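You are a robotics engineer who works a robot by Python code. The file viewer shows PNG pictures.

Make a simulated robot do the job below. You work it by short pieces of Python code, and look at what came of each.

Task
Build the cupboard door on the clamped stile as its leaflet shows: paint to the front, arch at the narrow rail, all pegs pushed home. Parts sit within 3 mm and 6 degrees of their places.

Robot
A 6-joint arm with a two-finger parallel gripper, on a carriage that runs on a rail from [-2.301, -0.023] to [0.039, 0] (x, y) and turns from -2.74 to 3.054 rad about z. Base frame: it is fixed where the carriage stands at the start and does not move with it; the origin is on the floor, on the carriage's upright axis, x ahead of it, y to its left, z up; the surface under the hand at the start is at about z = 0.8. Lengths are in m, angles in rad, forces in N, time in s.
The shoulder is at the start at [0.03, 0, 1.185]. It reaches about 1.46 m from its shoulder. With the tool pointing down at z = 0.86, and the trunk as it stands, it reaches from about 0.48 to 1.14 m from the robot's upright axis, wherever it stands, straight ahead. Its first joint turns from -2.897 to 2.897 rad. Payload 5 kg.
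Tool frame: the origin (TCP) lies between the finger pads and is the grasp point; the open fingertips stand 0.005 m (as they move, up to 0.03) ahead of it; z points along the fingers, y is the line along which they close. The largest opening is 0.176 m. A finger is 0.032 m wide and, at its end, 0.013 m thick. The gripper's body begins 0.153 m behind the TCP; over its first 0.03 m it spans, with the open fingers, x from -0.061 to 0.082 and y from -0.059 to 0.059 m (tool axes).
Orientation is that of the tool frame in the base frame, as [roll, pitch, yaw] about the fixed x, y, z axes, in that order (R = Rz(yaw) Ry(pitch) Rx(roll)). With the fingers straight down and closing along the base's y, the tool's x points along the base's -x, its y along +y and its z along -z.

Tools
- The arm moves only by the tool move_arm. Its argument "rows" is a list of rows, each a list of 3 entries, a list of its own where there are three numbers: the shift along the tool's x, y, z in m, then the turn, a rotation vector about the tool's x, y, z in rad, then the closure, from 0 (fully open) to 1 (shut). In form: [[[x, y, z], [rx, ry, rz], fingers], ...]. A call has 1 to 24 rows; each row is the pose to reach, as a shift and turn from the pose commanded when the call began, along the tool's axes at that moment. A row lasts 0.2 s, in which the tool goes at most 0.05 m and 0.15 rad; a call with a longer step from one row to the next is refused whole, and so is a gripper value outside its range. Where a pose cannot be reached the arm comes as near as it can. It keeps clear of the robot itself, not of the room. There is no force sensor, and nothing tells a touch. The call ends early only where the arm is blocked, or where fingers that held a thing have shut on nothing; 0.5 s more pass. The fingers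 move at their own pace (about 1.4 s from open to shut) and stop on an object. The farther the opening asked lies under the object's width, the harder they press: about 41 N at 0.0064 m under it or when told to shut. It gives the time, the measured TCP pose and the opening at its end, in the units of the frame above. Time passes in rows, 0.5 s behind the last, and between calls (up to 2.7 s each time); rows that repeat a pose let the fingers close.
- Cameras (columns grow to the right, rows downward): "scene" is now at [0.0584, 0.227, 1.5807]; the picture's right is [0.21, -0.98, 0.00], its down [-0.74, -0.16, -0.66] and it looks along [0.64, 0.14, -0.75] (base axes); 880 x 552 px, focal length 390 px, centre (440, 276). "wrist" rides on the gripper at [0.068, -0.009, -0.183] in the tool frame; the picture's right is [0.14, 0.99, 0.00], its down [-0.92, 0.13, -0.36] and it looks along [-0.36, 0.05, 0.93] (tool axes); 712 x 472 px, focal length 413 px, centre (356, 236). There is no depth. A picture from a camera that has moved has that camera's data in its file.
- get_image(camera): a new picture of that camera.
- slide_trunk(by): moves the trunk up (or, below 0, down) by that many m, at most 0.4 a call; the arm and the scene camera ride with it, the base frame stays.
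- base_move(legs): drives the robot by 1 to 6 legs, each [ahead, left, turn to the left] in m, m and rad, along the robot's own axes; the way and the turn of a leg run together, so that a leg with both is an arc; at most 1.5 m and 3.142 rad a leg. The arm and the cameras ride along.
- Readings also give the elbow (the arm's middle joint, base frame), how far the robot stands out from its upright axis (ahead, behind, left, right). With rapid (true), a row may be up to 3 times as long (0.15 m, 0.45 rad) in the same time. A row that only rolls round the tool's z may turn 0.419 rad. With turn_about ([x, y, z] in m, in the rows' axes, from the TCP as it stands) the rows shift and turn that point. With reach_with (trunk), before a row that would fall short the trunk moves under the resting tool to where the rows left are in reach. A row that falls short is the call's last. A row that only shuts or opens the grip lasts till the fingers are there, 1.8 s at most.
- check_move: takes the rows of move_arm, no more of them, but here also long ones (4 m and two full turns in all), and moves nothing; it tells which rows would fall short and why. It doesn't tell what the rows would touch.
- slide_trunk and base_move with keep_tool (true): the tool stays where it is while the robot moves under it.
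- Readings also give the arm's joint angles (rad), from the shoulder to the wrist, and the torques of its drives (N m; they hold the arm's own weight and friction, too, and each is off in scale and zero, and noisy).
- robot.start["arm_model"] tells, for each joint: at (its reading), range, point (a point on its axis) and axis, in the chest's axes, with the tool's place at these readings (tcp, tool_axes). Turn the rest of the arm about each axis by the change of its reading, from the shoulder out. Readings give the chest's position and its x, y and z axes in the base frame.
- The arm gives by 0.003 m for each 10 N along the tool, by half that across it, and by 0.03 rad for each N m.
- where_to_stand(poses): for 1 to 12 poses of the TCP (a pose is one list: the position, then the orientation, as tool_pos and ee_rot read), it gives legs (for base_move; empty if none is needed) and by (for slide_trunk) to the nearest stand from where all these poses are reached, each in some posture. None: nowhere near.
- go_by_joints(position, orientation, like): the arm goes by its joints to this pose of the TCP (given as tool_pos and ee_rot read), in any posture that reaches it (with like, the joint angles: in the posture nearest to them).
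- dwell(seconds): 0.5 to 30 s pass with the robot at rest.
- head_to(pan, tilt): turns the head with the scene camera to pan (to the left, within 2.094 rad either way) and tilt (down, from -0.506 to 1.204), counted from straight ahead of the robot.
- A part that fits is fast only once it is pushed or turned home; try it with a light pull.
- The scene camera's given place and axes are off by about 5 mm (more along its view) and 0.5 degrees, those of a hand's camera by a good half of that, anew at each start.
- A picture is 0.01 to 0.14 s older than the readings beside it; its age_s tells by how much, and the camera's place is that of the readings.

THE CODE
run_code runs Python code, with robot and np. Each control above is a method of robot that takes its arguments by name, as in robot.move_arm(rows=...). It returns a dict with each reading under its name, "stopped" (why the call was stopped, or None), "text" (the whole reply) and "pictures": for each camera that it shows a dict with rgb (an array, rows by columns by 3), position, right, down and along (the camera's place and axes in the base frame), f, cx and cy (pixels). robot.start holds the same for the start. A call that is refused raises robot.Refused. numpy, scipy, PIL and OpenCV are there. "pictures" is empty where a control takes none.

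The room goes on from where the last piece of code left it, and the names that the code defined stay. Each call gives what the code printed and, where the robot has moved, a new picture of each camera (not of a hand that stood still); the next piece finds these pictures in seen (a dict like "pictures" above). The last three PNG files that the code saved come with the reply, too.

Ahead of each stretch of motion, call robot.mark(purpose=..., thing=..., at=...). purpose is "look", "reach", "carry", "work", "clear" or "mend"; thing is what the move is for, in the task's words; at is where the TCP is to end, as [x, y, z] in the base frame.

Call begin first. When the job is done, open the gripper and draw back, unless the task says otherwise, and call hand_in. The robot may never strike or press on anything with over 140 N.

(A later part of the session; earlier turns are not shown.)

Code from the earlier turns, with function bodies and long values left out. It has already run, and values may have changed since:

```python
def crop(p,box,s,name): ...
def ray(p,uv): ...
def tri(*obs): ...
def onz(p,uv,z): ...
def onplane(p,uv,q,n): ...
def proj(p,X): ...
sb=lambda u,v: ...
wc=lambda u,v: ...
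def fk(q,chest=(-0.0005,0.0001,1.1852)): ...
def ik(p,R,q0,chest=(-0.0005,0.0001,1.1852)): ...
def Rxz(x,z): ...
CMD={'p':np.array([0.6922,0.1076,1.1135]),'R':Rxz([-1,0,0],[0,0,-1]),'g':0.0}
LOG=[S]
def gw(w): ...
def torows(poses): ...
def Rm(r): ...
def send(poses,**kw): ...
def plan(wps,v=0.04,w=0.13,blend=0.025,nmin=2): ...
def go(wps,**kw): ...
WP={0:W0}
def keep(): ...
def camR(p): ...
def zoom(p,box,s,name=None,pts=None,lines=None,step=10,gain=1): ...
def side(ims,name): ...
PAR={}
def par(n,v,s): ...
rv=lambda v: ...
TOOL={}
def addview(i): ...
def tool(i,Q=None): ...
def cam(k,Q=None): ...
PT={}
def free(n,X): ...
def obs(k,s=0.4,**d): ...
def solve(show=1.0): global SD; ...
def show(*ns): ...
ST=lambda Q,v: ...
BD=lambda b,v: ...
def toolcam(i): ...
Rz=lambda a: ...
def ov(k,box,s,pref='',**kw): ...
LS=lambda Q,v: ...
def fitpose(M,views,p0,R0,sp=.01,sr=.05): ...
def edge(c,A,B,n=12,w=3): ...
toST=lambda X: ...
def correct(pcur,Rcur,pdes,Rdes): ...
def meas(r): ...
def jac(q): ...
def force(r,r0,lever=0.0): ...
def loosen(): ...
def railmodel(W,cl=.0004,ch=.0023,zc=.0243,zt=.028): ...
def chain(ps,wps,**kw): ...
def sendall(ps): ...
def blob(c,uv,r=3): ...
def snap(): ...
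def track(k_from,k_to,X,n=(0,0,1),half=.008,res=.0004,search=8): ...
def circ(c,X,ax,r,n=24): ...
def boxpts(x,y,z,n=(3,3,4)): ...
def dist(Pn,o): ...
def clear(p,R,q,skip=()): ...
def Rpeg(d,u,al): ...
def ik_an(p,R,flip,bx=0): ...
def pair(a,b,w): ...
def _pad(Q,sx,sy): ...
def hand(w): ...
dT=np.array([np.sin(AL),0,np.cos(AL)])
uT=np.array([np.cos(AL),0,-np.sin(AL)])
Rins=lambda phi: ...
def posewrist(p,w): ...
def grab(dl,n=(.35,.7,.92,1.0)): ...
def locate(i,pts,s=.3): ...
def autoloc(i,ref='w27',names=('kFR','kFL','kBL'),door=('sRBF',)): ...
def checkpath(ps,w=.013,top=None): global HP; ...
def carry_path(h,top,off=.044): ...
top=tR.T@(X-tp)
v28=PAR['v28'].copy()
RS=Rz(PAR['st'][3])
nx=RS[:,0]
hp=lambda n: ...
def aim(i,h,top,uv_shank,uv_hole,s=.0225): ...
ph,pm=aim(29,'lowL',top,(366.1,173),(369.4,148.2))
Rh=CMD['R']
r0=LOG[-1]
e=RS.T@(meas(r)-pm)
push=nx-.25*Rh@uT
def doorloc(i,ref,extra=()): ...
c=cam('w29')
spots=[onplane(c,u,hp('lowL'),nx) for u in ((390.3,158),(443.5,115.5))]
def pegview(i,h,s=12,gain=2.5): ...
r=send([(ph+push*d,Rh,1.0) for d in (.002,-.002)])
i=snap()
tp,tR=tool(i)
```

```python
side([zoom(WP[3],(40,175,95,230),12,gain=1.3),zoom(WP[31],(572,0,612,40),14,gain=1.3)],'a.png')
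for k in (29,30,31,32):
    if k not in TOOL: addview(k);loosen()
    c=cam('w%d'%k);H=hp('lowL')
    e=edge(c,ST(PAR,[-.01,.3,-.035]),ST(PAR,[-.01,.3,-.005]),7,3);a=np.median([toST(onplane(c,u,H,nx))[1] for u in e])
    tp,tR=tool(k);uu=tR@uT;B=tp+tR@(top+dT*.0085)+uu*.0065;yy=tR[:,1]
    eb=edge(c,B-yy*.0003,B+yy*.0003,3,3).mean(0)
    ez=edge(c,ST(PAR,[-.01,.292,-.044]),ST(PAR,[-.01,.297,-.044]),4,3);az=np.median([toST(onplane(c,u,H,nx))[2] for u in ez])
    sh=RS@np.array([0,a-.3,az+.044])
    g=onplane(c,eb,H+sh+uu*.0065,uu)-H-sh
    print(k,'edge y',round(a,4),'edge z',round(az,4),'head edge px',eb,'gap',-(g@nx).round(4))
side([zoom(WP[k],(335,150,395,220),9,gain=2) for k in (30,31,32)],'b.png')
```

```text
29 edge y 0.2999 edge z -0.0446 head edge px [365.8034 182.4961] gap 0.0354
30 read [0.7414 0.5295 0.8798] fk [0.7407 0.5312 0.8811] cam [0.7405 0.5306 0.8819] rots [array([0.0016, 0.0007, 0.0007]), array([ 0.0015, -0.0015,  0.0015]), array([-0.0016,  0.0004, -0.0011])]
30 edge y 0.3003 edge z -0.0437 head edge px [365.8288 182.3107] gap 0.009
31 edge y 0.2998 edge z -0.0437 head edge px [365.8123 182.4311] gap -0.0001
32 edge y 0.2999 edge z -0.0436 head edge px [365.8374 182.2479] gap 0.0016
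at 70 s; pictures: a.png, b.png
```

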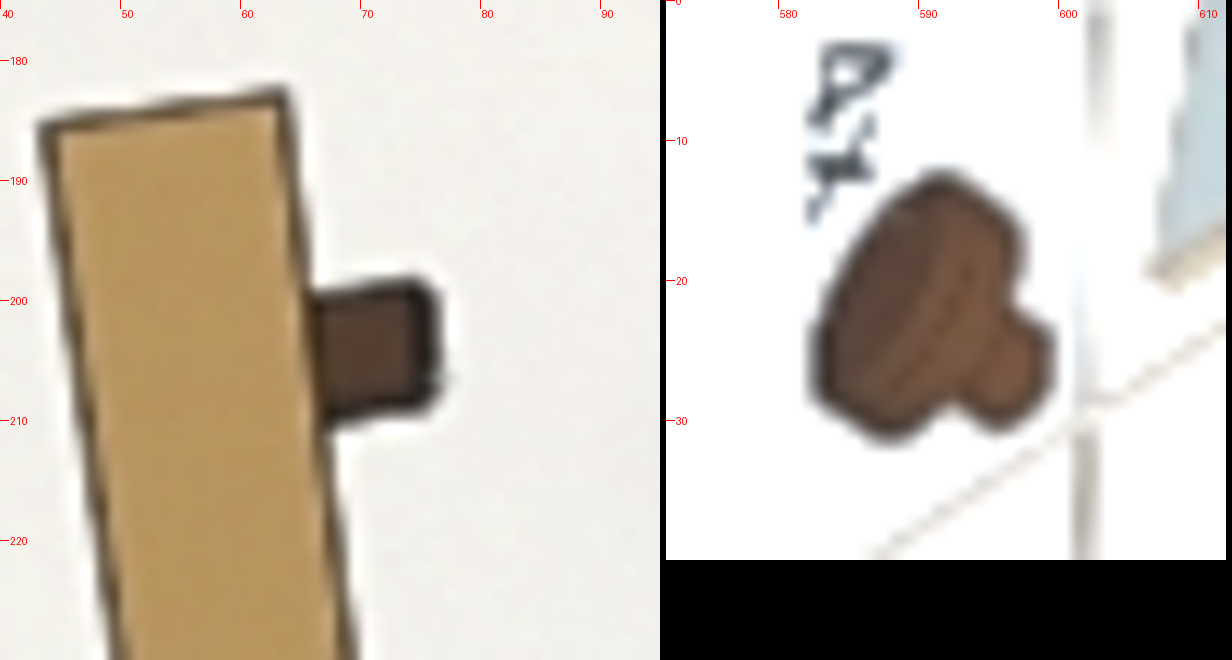

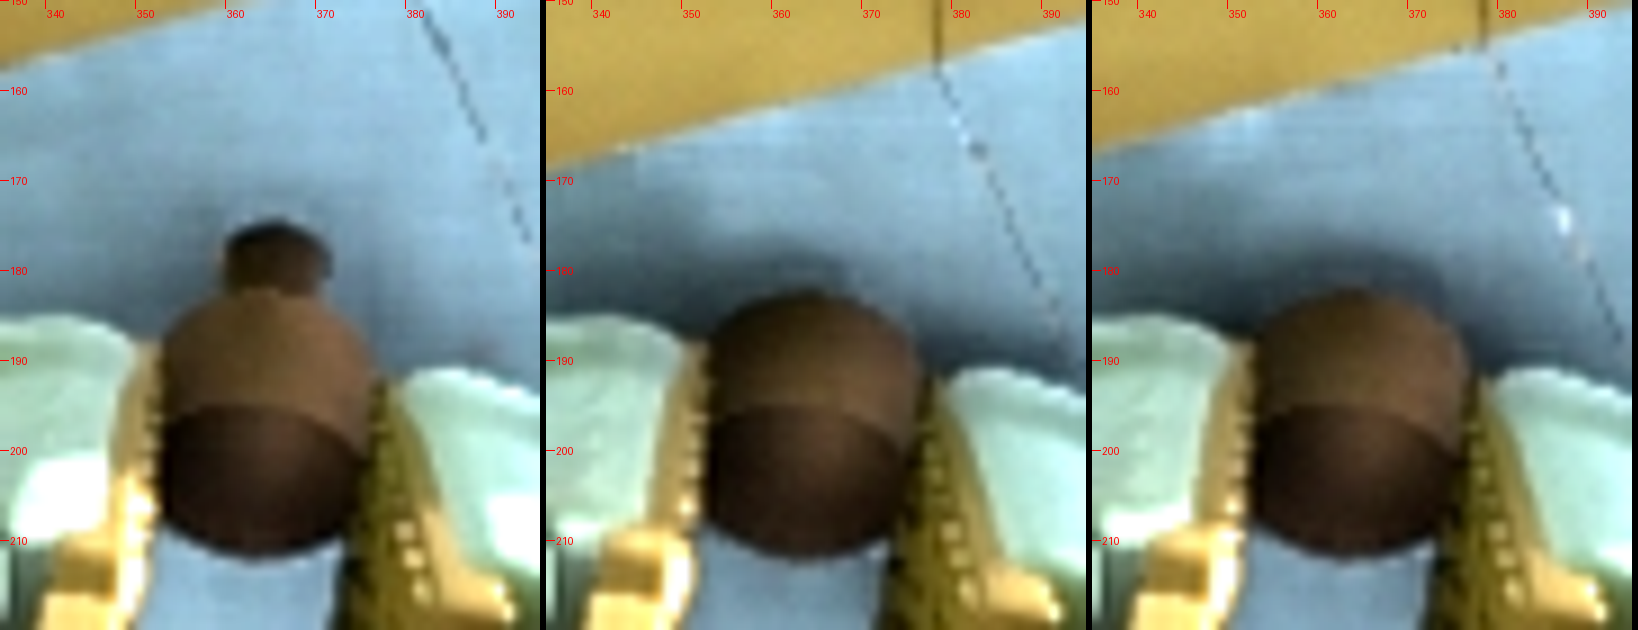

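```python
def gap(k,h,top=None,ref=None):
    if k not in TOOL: addview(k);loosen()
    c=cam('w%d'%k);H=hp(h);hs=toST(H);ye=.3 if hs[1]>.15 else 0;ze=-.044 if hs[2]<0 else .174;sg=1 if ye==0 else -1
    e=edge(c,ST(PAR,[hs[0],ye,hs[2]-.004]),ST(PAR,[hs[0],ye,hs[2]+.012]),7,3);a=np.median([toST(onplane(c,u,H,nx))[1] for u in e])
    tp,tR=tool(k);uu=tR@uT;B=tp+tR@(top+dT*.0085)+uu*.0065;yy=tR[:,1]
    eb=edge(c,B-yy*.0003,B+yy*.0003,3,3).mean(0);sh=RS@np.array([0,a-ye,0])
    g=onplane(c,eb,H+sh+uu*.0065,uu)-H-sh;print(k,'edge y',round(a,4),'head edge px',eb,'gap',-(g@nx).round(4))
robot.mark(purpose='mend',thing='peg',at=ph.tolist())
p1=CMD['p'].copy();sft=-nx*.002+Rh@uT*.0003
r=send([(p1,Rh,gw(.019)),(p1+sft,Rh,gw(.019)),(p1+sft,Rh,1.0)]);i=snap();top=top+dT*.002
gap(i,'lowL',top);ph=ph+sft;pm=pm+sft
assert r['grip_width']>.011
r=send([(ph-nx*d,Rh,1.0) for d in (.008,.016,.021,.016,.010,.005,.001)]+[(ph+push*d,Rh,1.0) for d in (.004,.008,.012)]);print(RS.T@(meas(r)-pm),force(r,r0,.03));j=snap();gap(j,'lowL',top)
side([zoom(WP[k],(335,150,395,220),9,gain=2) for k in (31,i,j)],'b.png')
```

```text
# 33 t 70.7 stopped None pos [0.7453, 0.5319, 0.8805] err mm [-0.   1.1 -1. ] rot err [-0.0003  0.0047  0.0002] w 0.013 
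 q [-1.007, 1.162, 0.0, 1.679, 1.545, -1.295, 1.721] tau [1.06, -80.01, -3.95, -7.76, -1.28, -3.53, -0.2] chest [-0.0001, -0.0011, 1.1853] []
33 read [0.7453 0.5319 0.8805] fk [0.7448 0.5302 0.8822] cam [0.7447 0.5324 0.8805] rots [array([ 0.0003, -0.0004,  0.0002]), array([-0.0002, -0.0016, -0.0003]), array([-0.0001,  0.001 ,  0.0001])]
33 edge y 0.2997 head edge px [365.609  182.7675] gap 0.0035
# 34 t 72.9 stopped None pos [0.7501, 0.5308, 0.8811] err mm [-9.3  2.9  1.4] rot err [-0.0013  0.0032 -0.0027] w 0.0128 
 q [-0.998, 1.166, 0.0, 1.669, 1.543, -1.293, 1.714] tau [14.53, -81.51, -4.69, -14.84, -5.68, -3.51, -0.1] chest [-0.0008, -0.0001, 1.1853] []
[ 0.004  -0.0013 -0.0001] [25.9  1.3 -1.2]
34 read [0.7501 0.5308 0.8811] fk [0.7513 0.5289 0.8807] cam [0.7504 0.5305 0.8832] rots [array([ 0.0014, -0.0002,  0.0009]), array([ 0.0015,  0.001 , -0.0014]), array([-0.0014, -0.0004,  0.0003])]
34 edge y 0.3001 head edge px [365.5922 182.8897] gap -0.0008
at 73 s; pictures: scene, wrist, b.png
```

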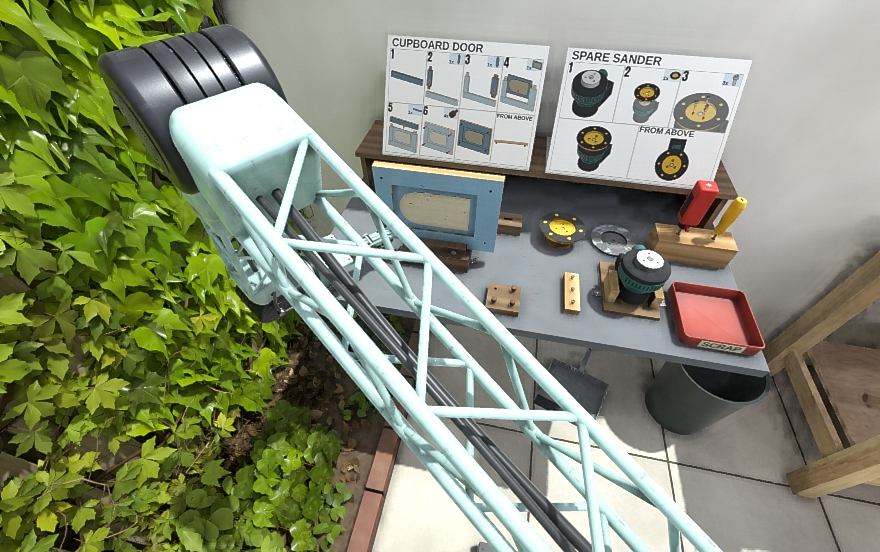

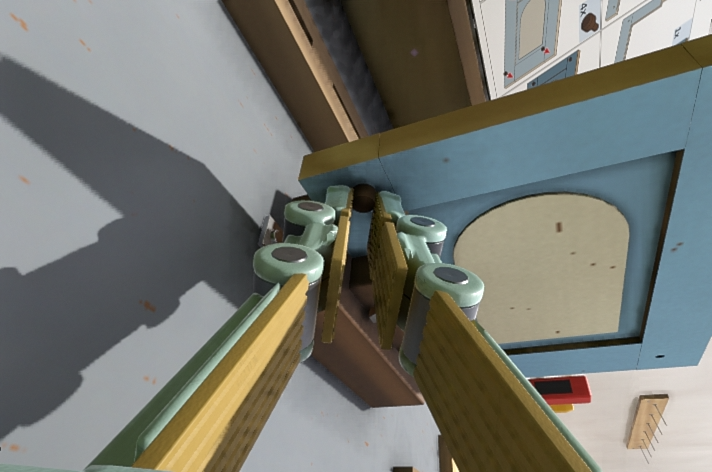

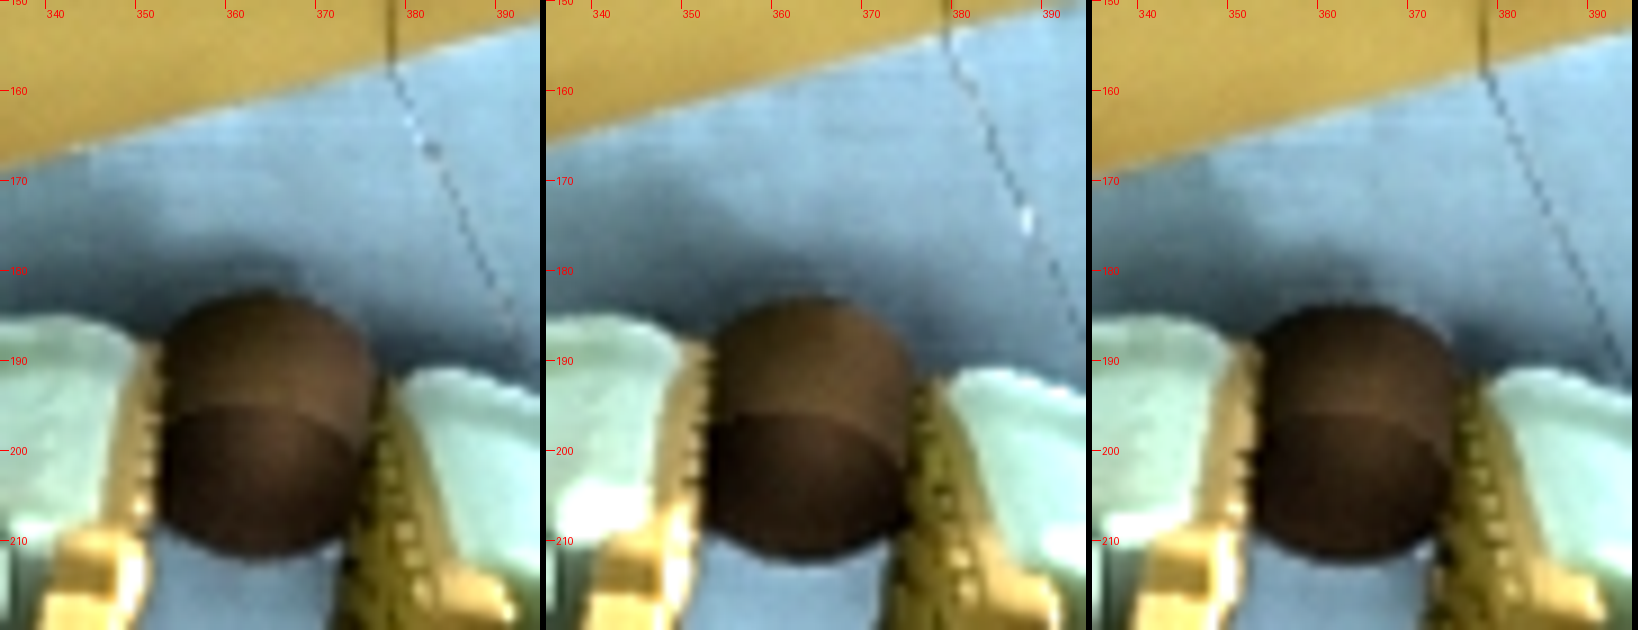

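```python
top=top-dT*.0025;ph=ph-sft;pm=pm-sft
for k in (31,32,33,34): gap(k,'lowL',top)
robot.mark(purpose='work',thing='peg',at=ph.tolist())
r=send([(ph+push*d,Rh,1.0) for d in (.003,-.002)]);print(RS.T@(meas(r)-pm),force(r,r0,.03))
i=snap();gap(i,'lowL',top)
side([zoom(WP[k],(335,150,395,220),9,gain=2) for k in (32,34,i)],'b.png')
```

```text
31 edge y 0.2998 head edge px [365.8505 182.4393] gap -0.0003
32 edge y 0.2999 head edge px [365.8769 182.2466] gap 0.0014
33 edge y 0.2997 head edge px [365.7818 182.9417] gap 0.0036
34 edge y 0.3001 head edge px [365.6541 183.876 ] gap -0.0001
# 35 t 73.6 stopped None pos [0.75, 0.5307, 0.8812] err mm [ 2.7  0.2 -0.1] rot err [-0.0013  0.0032 -0.0007] w 0.0128 
 q [-1.004, 1.164, 0.0, 1.676, 1.539, -1.293, 1.719] tau [2.31, -76.73, -4.3, -7.37, -0.5, -3.68, -0.04] chest [0.0001, -0.0003, 1.1852] []
[-0.0002  0.0007  0.0003] [-0.6 -1.   0.3]
35 read [0.75   0.5307 0.8812] fk [0.748  0.5315 0.8811] cam [0.7489 0.5319 0.8808] rots [array([-0.0003, -0.0015, -0.0028]), array([-0.0007, -0.0008,  0.0014]), array([0.0005, 0.0011, 0.0007])]
35 edge y 0.2999 head edge px [365.561  184.5571] gap 0.001
at 74 s; pictures: scene, wrist, b.png
```

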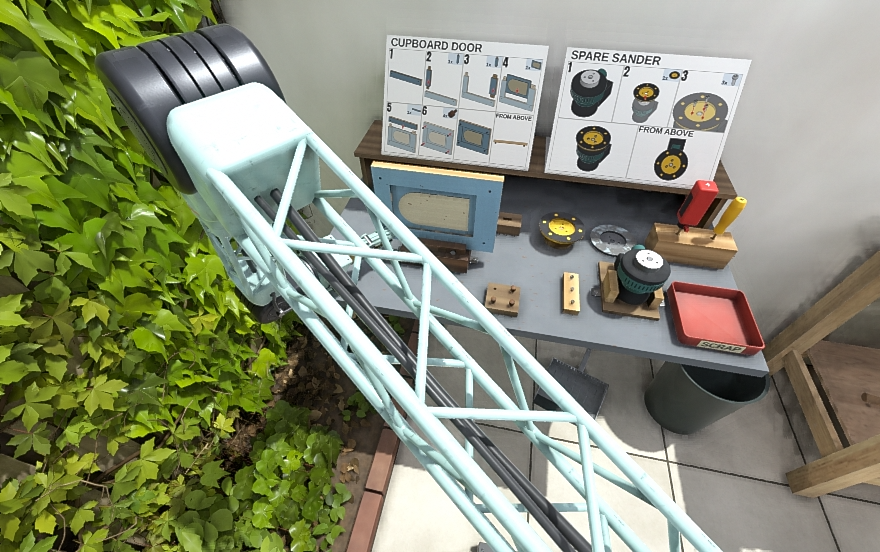

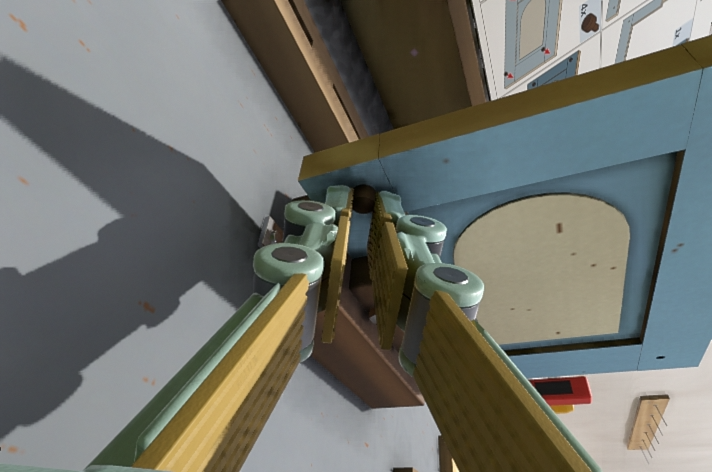

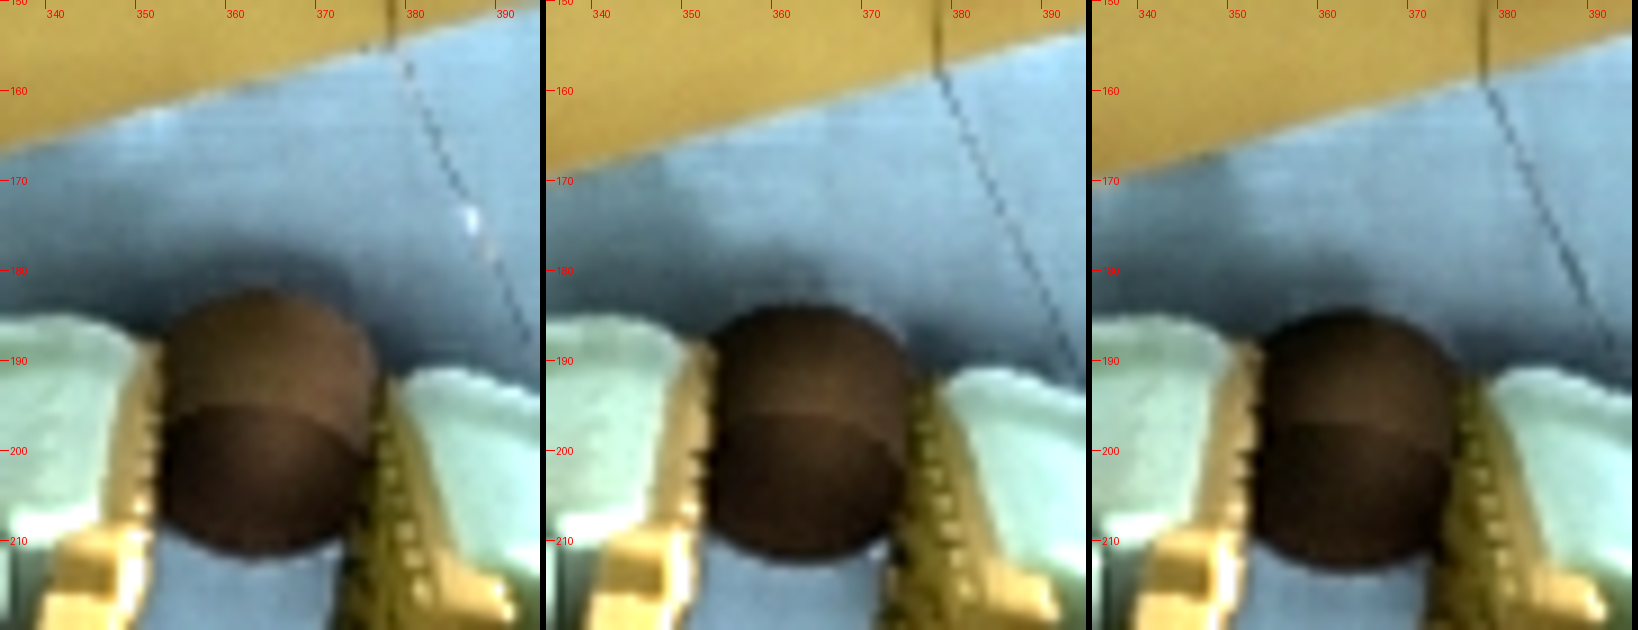

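```python
def pxgap(k):
    im=np.asarray(WP[k]['rgb']).astype(float);col=im[:,364:368].mean(1);o=[]
    for a,b in ((145,172),(176,190)):
        g=np.linalg.norm(col[a+1:b+1]-col[a:b],axis=1);j=g.argmax();w=g[j-1:j+2];o.append(a+1+(np.arange(j-1,j+2)@w)/w.sum())
    return np.round(o+[o[1]-o[0]],2)
r=send([(ph+push*d,Rh,1.0) for d in (-.0045,)]);print(RS.T@(meas(r)-pm),force(r,r0,.03))
i=snap();gap(i,'lowL',top)
for k in (31,32,33,34,35,i): print(k,pxgap(k))
side([zoom(WP[k],(335,150,395,220),9,gain=2) for k in (34,35,i)],'b.png')
```

```text
# 36 t 74.1 stopped None pos [0.745, 0.5316, 0.8812] err mm [ 0.2  0.5 -0.4] rot err [-0.0013  0.0032 -0.0007] w 0.0128 
 q [-1.007, 1.164, 0.0, 1.677, 1.543, -1.297, 1.723] tau [1.05, -78.39, -4.46, -8.03, -1.13, -3.28, -0.24] chest [-0.0004, -0.0003, 1.1852] []
[-0.0038  0.0012  0.0008] [-0.5  1.2  0.3]
36 read [0.745  0.5316 0.8812] fk [0.7451 0.5317 0.8817] cam [0.7444 0.5316 0.8814] rots [array([ 0.0011,  0.0008, -0.0009]), array([ 0.002 , -0.0019,  0.0003]), array([-0.0016,  0.0006,  0.0003])]
36 edge y 0.2993 head edge px [365.7497 183.177 ] gap 0.0033
31 [160.82 178.11  17.28]
32 [158.07 177.81  19.74]
33 [157.08 183.04  25.96]
34 [161.13 183.9   22.77]
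35 [161.91 184.69  22.78]
36 [157.18 183.19  26.01]
at 74 s; pictures: scene, wrist, b.png
```

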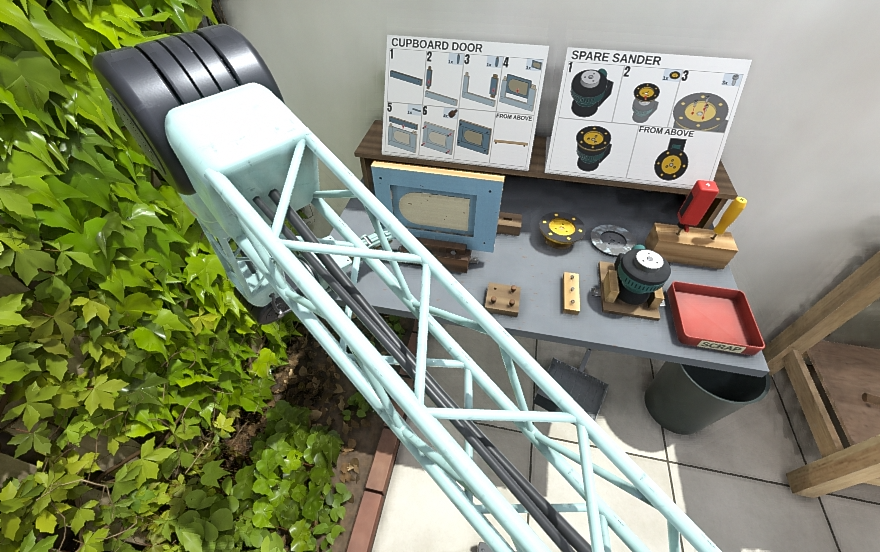

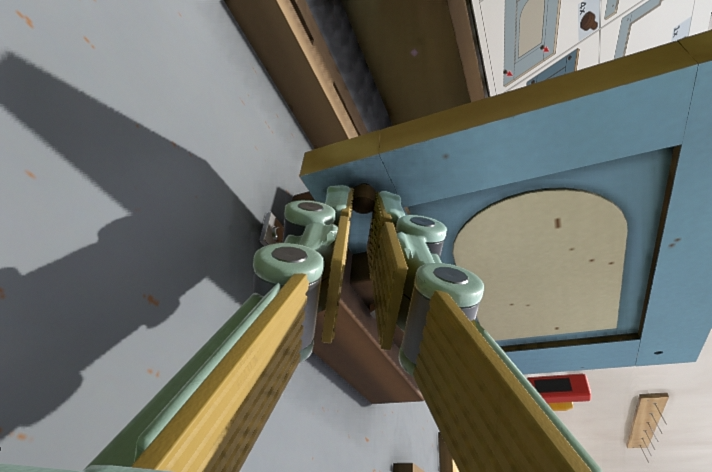

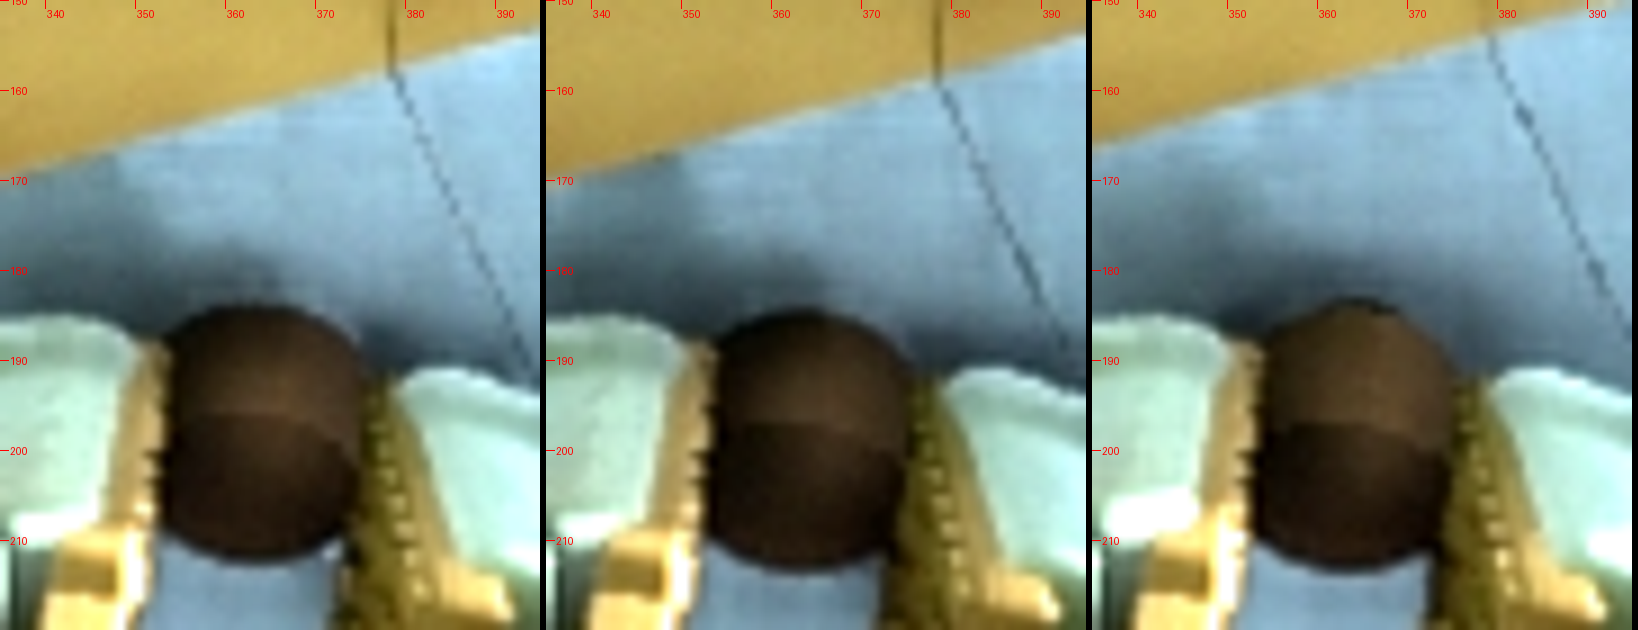

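```python
robot.mark(purpose='mend',thing='peg',at=ph.tolist())
p1=CMD['p'].copy();uu=Rh@uT;p2=ph-nx*.0075
r=send([(p1,Rh,gw(.021)),(p2,Rh,gw(.021))]);a=snap();print(pxgap(a))
r=send([(p2,Rh,1.0)]);b=snap();print(pxgap(b))
side([zoom(WP[k],(335,150,395,220),9,gain=2) for k in (36,a,b)],'b.png')
```

```text
# 37 t 75.3 stopped None pos [0.7419, 0.5319, 0.8816] err mm [0.1 1.8 0.5] rot err [-0.0013  0.0032 -0.0007] w 0.0215 
 q [-1.009, 1.162, 0.0, 1.684, 1.545, -1.297, 1.726] tau [1.65, -78.14, -3.75, -8.27, -1.06, -3.39, -0.24] chest [-0.0002, -0.0003, 1.1852] []
[152.15 178.21  26.06]
# 38 t 76.1 stopped None pos [0.742, 0.5317, 0.8815] err mm [0.2 1.6 0.4] rot err [-0.0013  0.0032 -0.0007] w 0.0127 
 q [-1.009, 1.162, 0.0, 1.684, 1.545, -1.297, 1.726] tau [0.4, -77.94, -4.39, -9.2, -1.13, -3.29, -0.12] chest [-0.0003, -0.0003, 1.1852] []
[152.08 177.88  25.8 ]
at 76 s; pictures: scene, wrist, b.png
```

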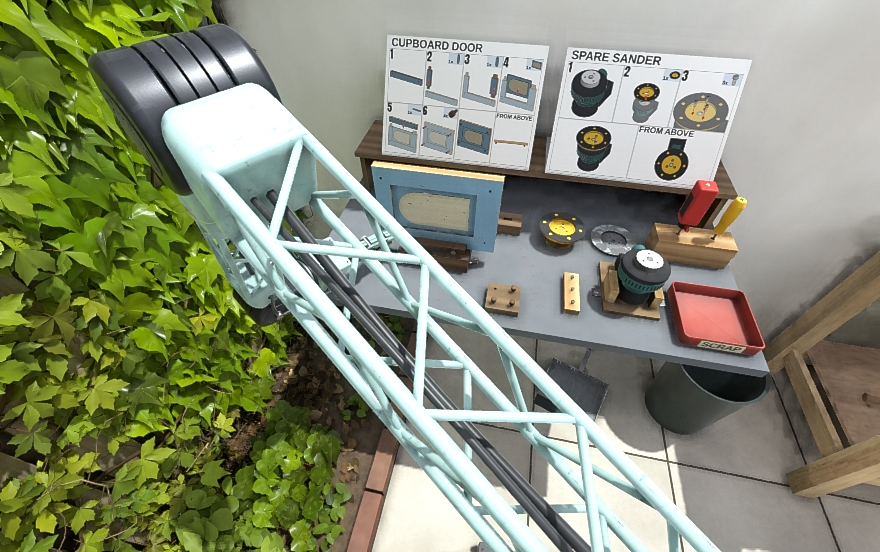

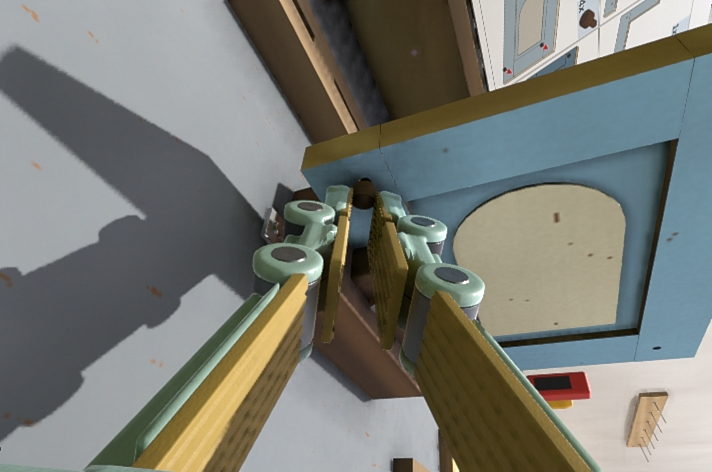

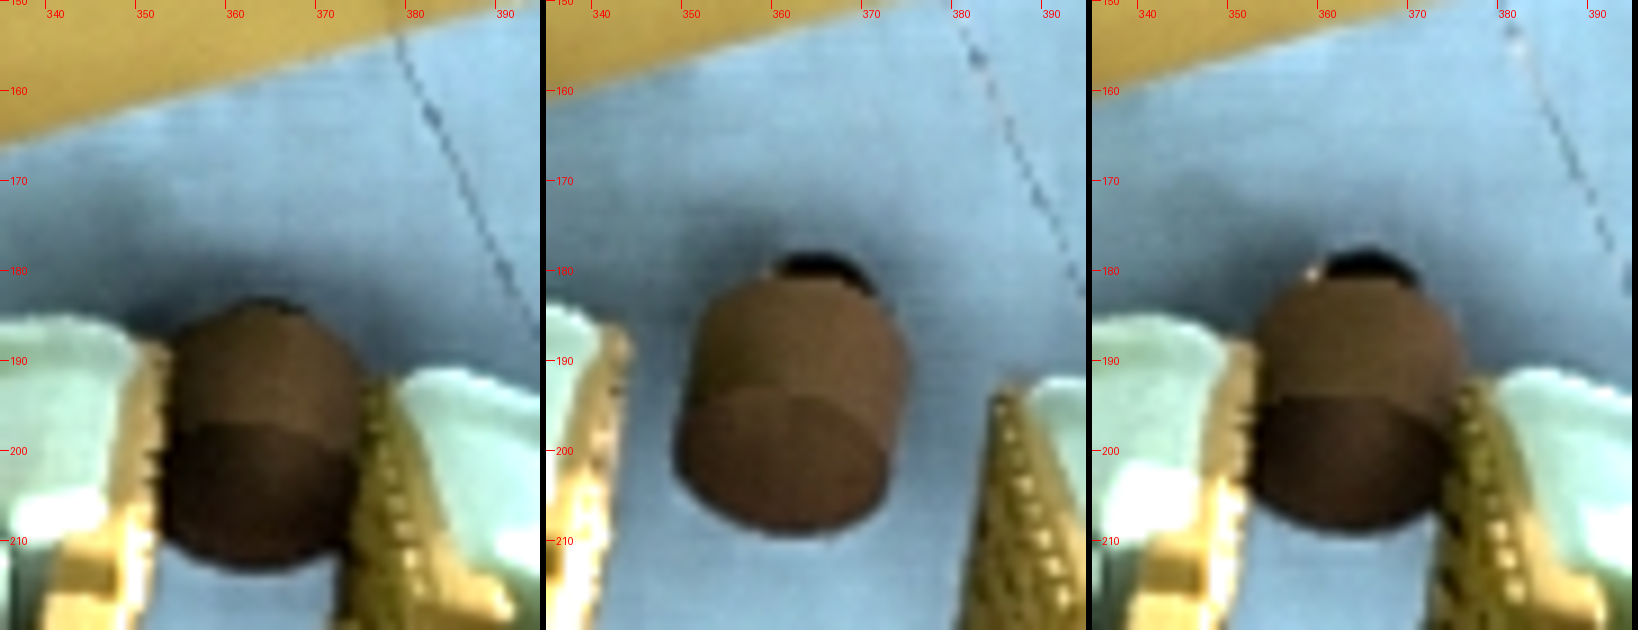

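```python
def pxgap(k,lo=176,hi=190):
    im=np.asarray(WP[k]['rgb']).astype(float);col=im[:,364:368].mean(1);col=col[:,2]-col[:,0];o=[]
    for a,b,s in ((140,172,1),(lo,hi,-1)):
        g=s*(col[a+1:b+1]-col[a:b]);j=g[2:-2].argmax()+2;w=np.maximum(g[j-2:j+3],0);o.append(a+1+(np.arange(j-2,j+3)@w)/w.sum())
    return np.round(o+[o[1]-o[0]],2)
ph=ph-nx*.0028;pm=pm-nx*.0028;top=top+dT*.002;push=nx-.2*uu;r0=LOG[-1]
robot.mark(purpose='work',thing='peg',at=ph.tolist())
r=send([(ph-nx*d,Rh,1.0) for d in (.012,.020,.015,.009,.004,0)]+[(ph+push*d,Rh,1.0) for d in (.004,.008,.011,.011,.004)]);print(RS.T@(meas(r)-CMD['p']),force(r,r0,.03));a=snap()
r=send([(ph-nx*.0012,Rh,1.0)]);print(RS.T@(meas(r)-CMD['p']),force(r,r0,.03));b=snap()
for k in (31,32,34,35,a,b): print(k,pxgap(k))
side([zoom(WP[k],(335,150,395,220),9,gain=2) for k in (38,a,b)],'b.png')
```

```text
# 39 t 78.5 stopped None pos [0.7472, 0.5314, 0.8807] err mm [-3.3  2.   0. ] rot err [-0.002   0.0004  0.0001] w 0.0127 
 q [-1.004, 1.164, 0.0, 1.674, 1.541, -1.295, 1.719] tau [6.27, -79.02, -3.67, -9.15, -1.91, -3.4, -0.2] chest [-0.0005, 0.0006, 1.1846] []
[-0.003   0.0027  0.0005] [ 7.8 -2.1 -0.9]
# 40 t 79.2 stopped None pos [0.7453, 0.5309, 0.8827] err mm [-0.   0.8  1.6] rot err [-0.001   0.0019  0.0029] w 0.0127 
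 q [-1.005, 1.162, 0.0, 1.681, 1.539, -1.295, 1.724] tau [2.07, -77.39, -5.02, -7.01, -0.6, -3.56, -0.18] chest [-0.0002, 0.0005, 1.1846] []
[0.0005 0.0009 0.001 ] [-0.3 -2.4 -0.1]
31 [160.28 182.82  22.54]
32 [158.22 182.75  24.52]
34 [161.19 184.18  22.99]
35 [161.9 184.9  23. ]
39 [160.29 183.07  22.77]
40 [158.67 182.86  24.19]
at 79 s; pictures: scene, wrist, b.png
```

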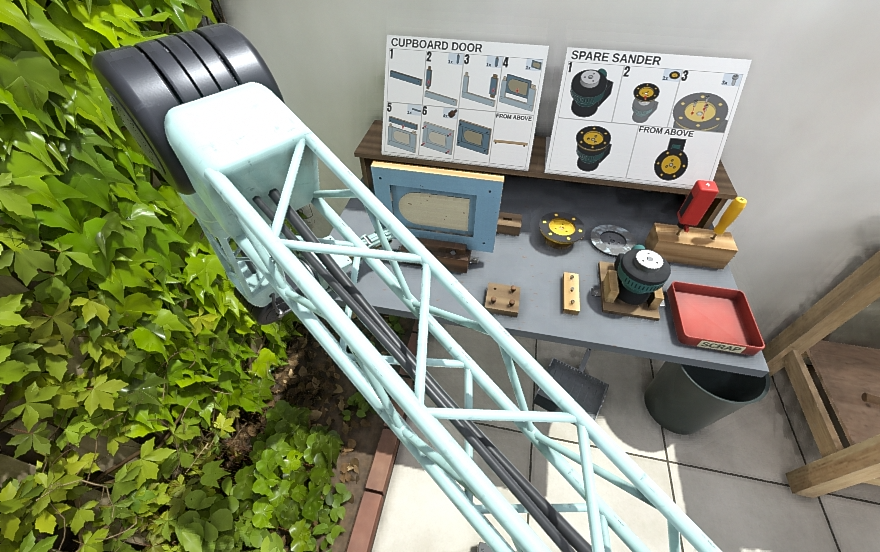

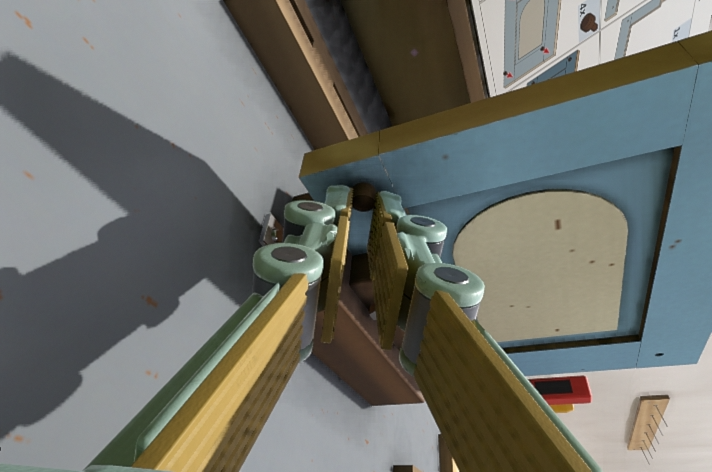

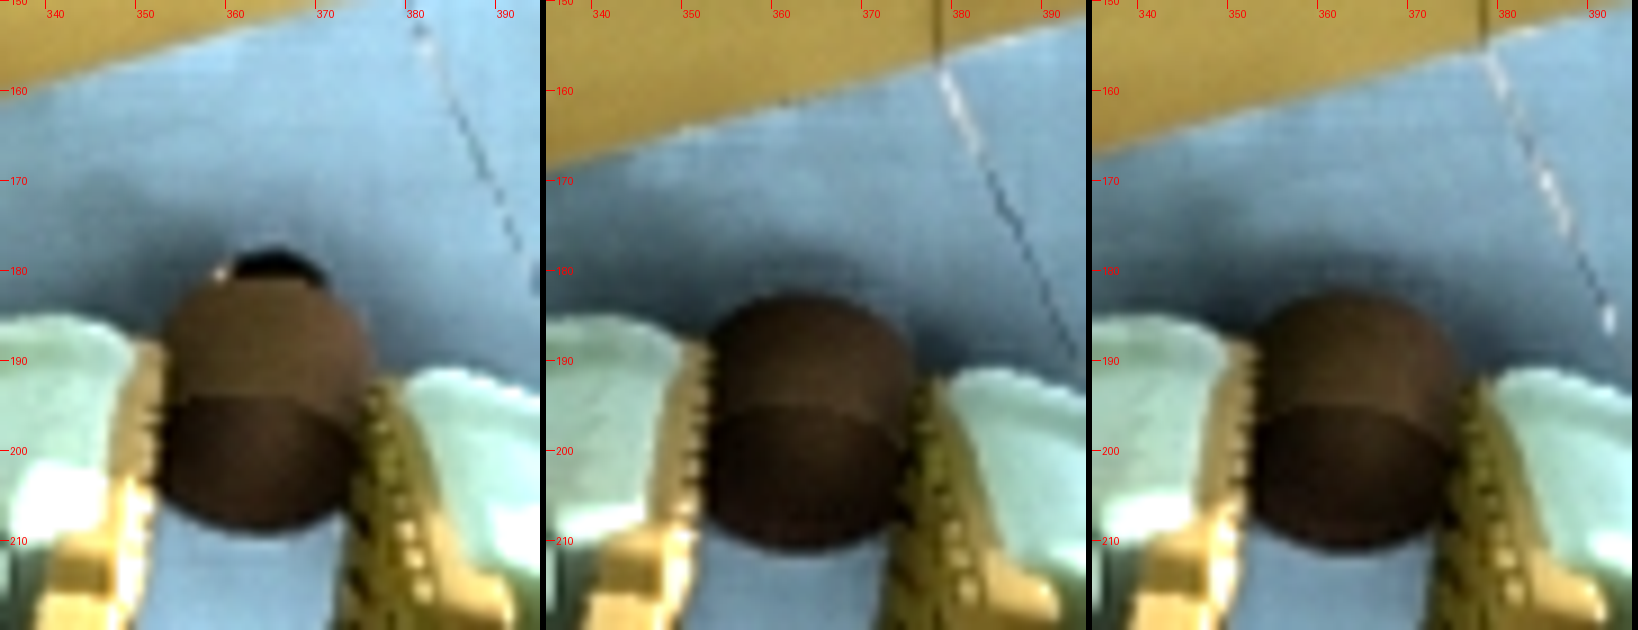

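```python
ph=ph+nx*.001
robot.mark(purpose='mend',thing='peg',at=ph.tolist())
r=send([(ph-nx*d,Rh,1.0) for d in (.010,.020,.029,.029,.022,.016,.010,.005,.001)]+[(ph+push*d,Rh,1.0) for d in (.003,)]);print(RS.T@(meas(r)-CMD['p']),force(r,r0,.03));a=snap();print(pxgap(a))
assert pxgap(a)[2]<25
pc=ph-nx*.0073-uu*.0012
robot.mark(purpose='work',thing='peg',at=pc.tolist())
r=send([(ph+nx*.001,Rh,1.0),(ph+nx*.001,Rh,gw(.021)),(ph-nx*.007,Rh,gw(.021)),(pc-nx*.006,Rh,gw(.021))]);b=snap()
r=send([(pc-nx*.006,Rh,1.0),(pc-nx*.001,Rh,1.0),(pc+push*.003,Rh,1.0)]);print(RS.T@(meas(r)-CMD['p']),force(r,r0,.03));c_=snap()
side([zoom(WP[k],(335,135,395,220),9,gain=2) for k in (a,b,c_)],'b.png')
```

```text
# 41 t 81.3 stopped None pos [0.7484, 0.5305, 0.8815] err mm [-2.1  0.9  0.7] rot err [-0.0018  0.0024 -0.0001] w 0.0127 
 q [-1.002, 1.164, 0.0, 1.674, 1.541, -1.295, 1.719] tau [5.52, -76.58, -4.96, -8.93, -1.88, -3.02, -0.15] chest [-0.0007, 0.0004, 1.1846] []
[-0.002   0.0012  0.0006] [ 7.4 -1.8 -2.3]
[159.87 182.86  22.99]
# 42 t 83.0 stopped None pos [0.7352, 0.5289, 0.8801] err mm [ 0.9 -0.  -0.4] rot err [-0.0015  0.0011  0.0025] w 0.0203 
 q [-1.016, 1.159, 0.0, 1.698, 1.548, -1.299, 1.738] tau [-0.36, -76.62, -4.48, -7.56, -1.19, -3.32, -0.11] chest [-0.0002, 0.0005, 1.1846] []
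# 43 t 84.2 stopped None pos [0.7411, 0.5293, 0.8799] err mm [-2.2  0.8 -0.3] rot err [-0.0022  0.0037 -0.0007] w 0.0003 
 q [-1.009, 1.162, 0.0, 1.686, 1.546, -1.297, 1.728] tau [4.82, -79.22, -4.65, -10.02, -2.52, -3.31, -0.04] chest [-0.0007, 0.0005, 1.1846] []
[-0.0021  0.0011  0.0002] [ 7.8 -0.3 -0.6]
at 84 s; pictures: scene, wrist, b.png
```

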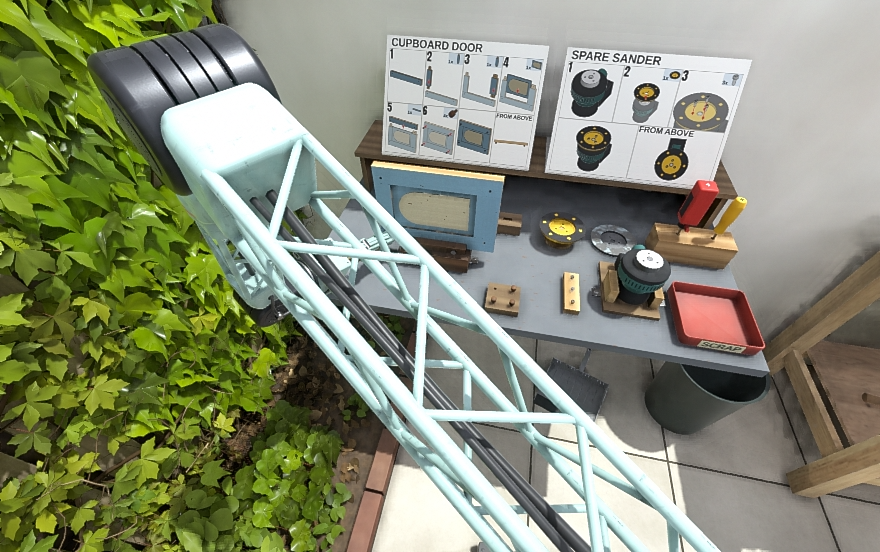

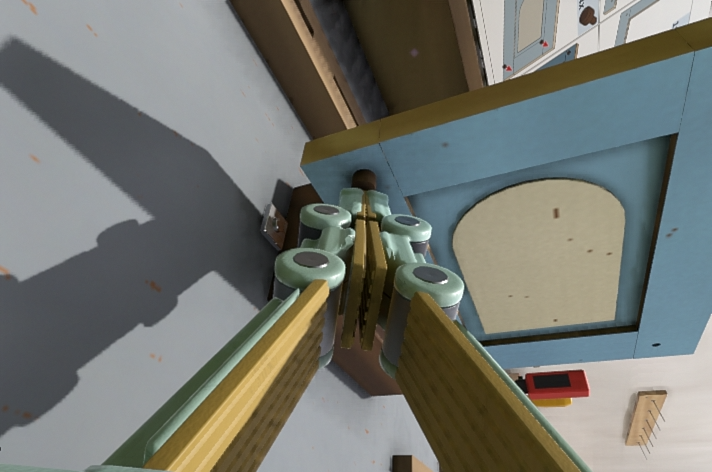

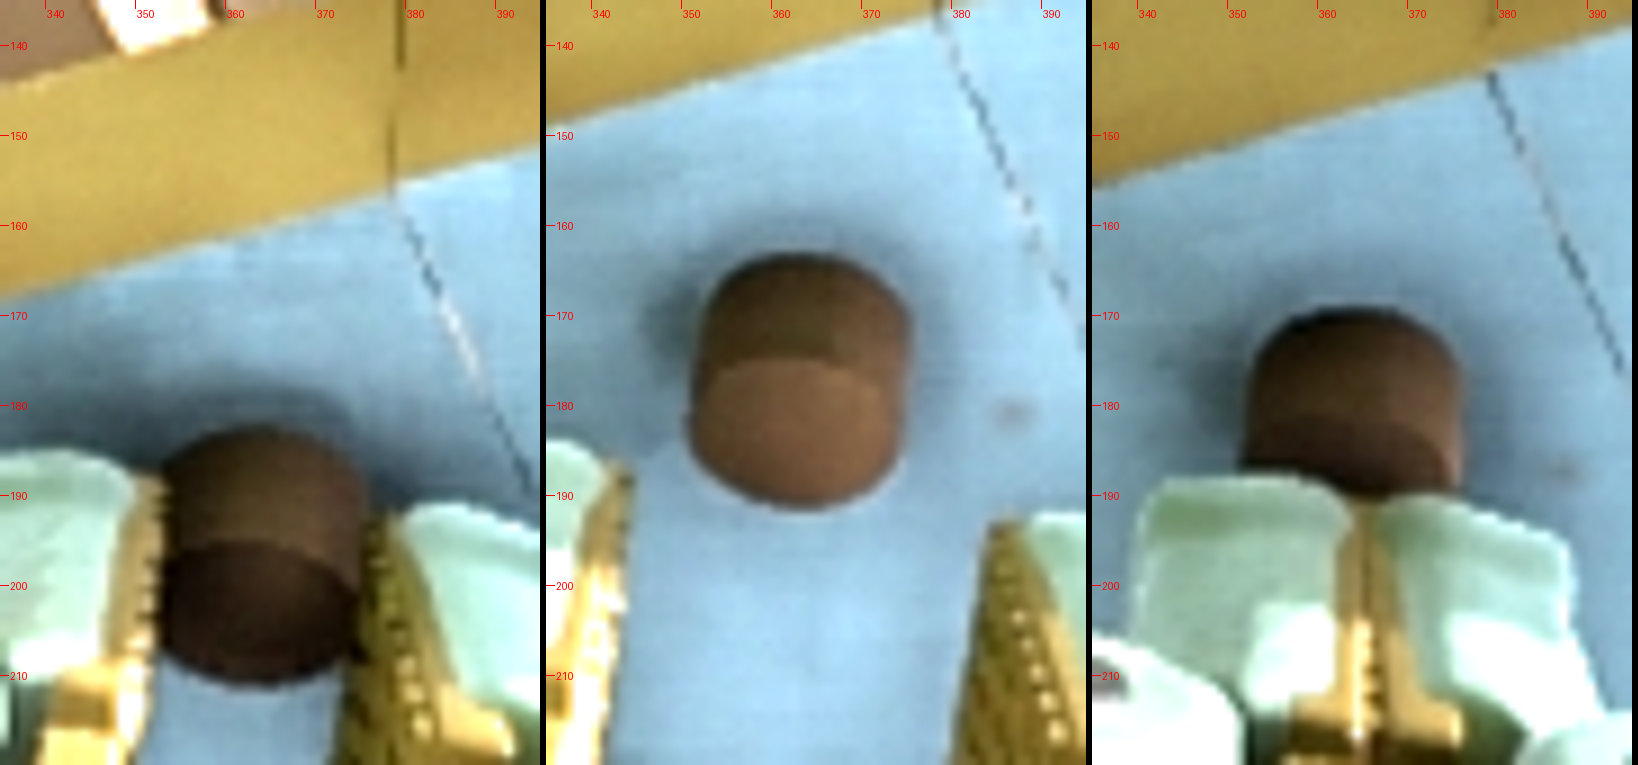

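```python
def pxgap(k,lo=176,hi=190,a0=135):
    im=np.asarray(WP[k]['rgb']).astype(float);col=im[:,364:368].mean(1);col=col[:,2]-col[:,0];o=[]
    for a,b,s in ((a0,lo-2,1),(lo,hi,-1)):
        g=s*(col[a+1:b+1]-col[a:b]);j=g[2:-2].argmax()+2;w=np.maximum(g[j-2:j+3],0);o.append(a+1+(np.arange(j-2,j+3)@w)/w.sum())
    return np.round(o+[o[1]-o[0]],2)
robot.mark(purpose='work',thing='peg',at=pc.tolist())
r=send([(pc+push*d,Rh,1.0) for d in (.008,.013,.018)]);print(RS.T@(meas(r)-CMD['p']),force(r,r0,.03));a=snap()
r=send([(pc+push*.006,Rh,1.0),(pc-nx*.006,Rh,1.0)]);b=snap()
for k in (42,43,a,b): print(k,pxgap(k,158,178))
side([zoom(WP[k],(335,135,395,200),7,gain=2) for k in (42,43,a,b)],'b.png')
```

```text
# 44 t 85.0 stopped None pos [0.7416, 0.5291, 0.8814] err mm [-16.7   3.    2.7] rot err [-0.0055  0.0005  0.0012] w 0.0003 
 q [-1.005, 1.164, 0.0, 1.684, 1.543, -1.297, 1.726] tau [23.63, -81.89, -4.75, -20.69, -8.68, -3.14, -0.03] chest [-0.0025, -0.0004, 1.1852] []
[-0.0163  0.0018  0.0019] [45.6  0.3 -4.5]
# 45 t 86.0 stopped None pos [0.7352, 0.5289, 0.8803] err mm [ 0.9 -0.  -0.2] rot err [-0.0005  0.0026  0.0003] w 0.0003 
 q [-1.018, 1.161, 0.0, 1.696, 1.548, -1.299, 1.737] tau [0.96, -77.22, -4.89, -8.47, -1.07, -3.47, -0.09] chest [-0.0008, -0.0011, 1.1853] []
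42 [140.11 163.8   23.7 ]
43 [146.76 169.71  22.94]
44 [147.93 170.9   22.97]
45 [140.96 164.06  23.1 ]
at 86 s; pictures: scene, wrist, b.png
```

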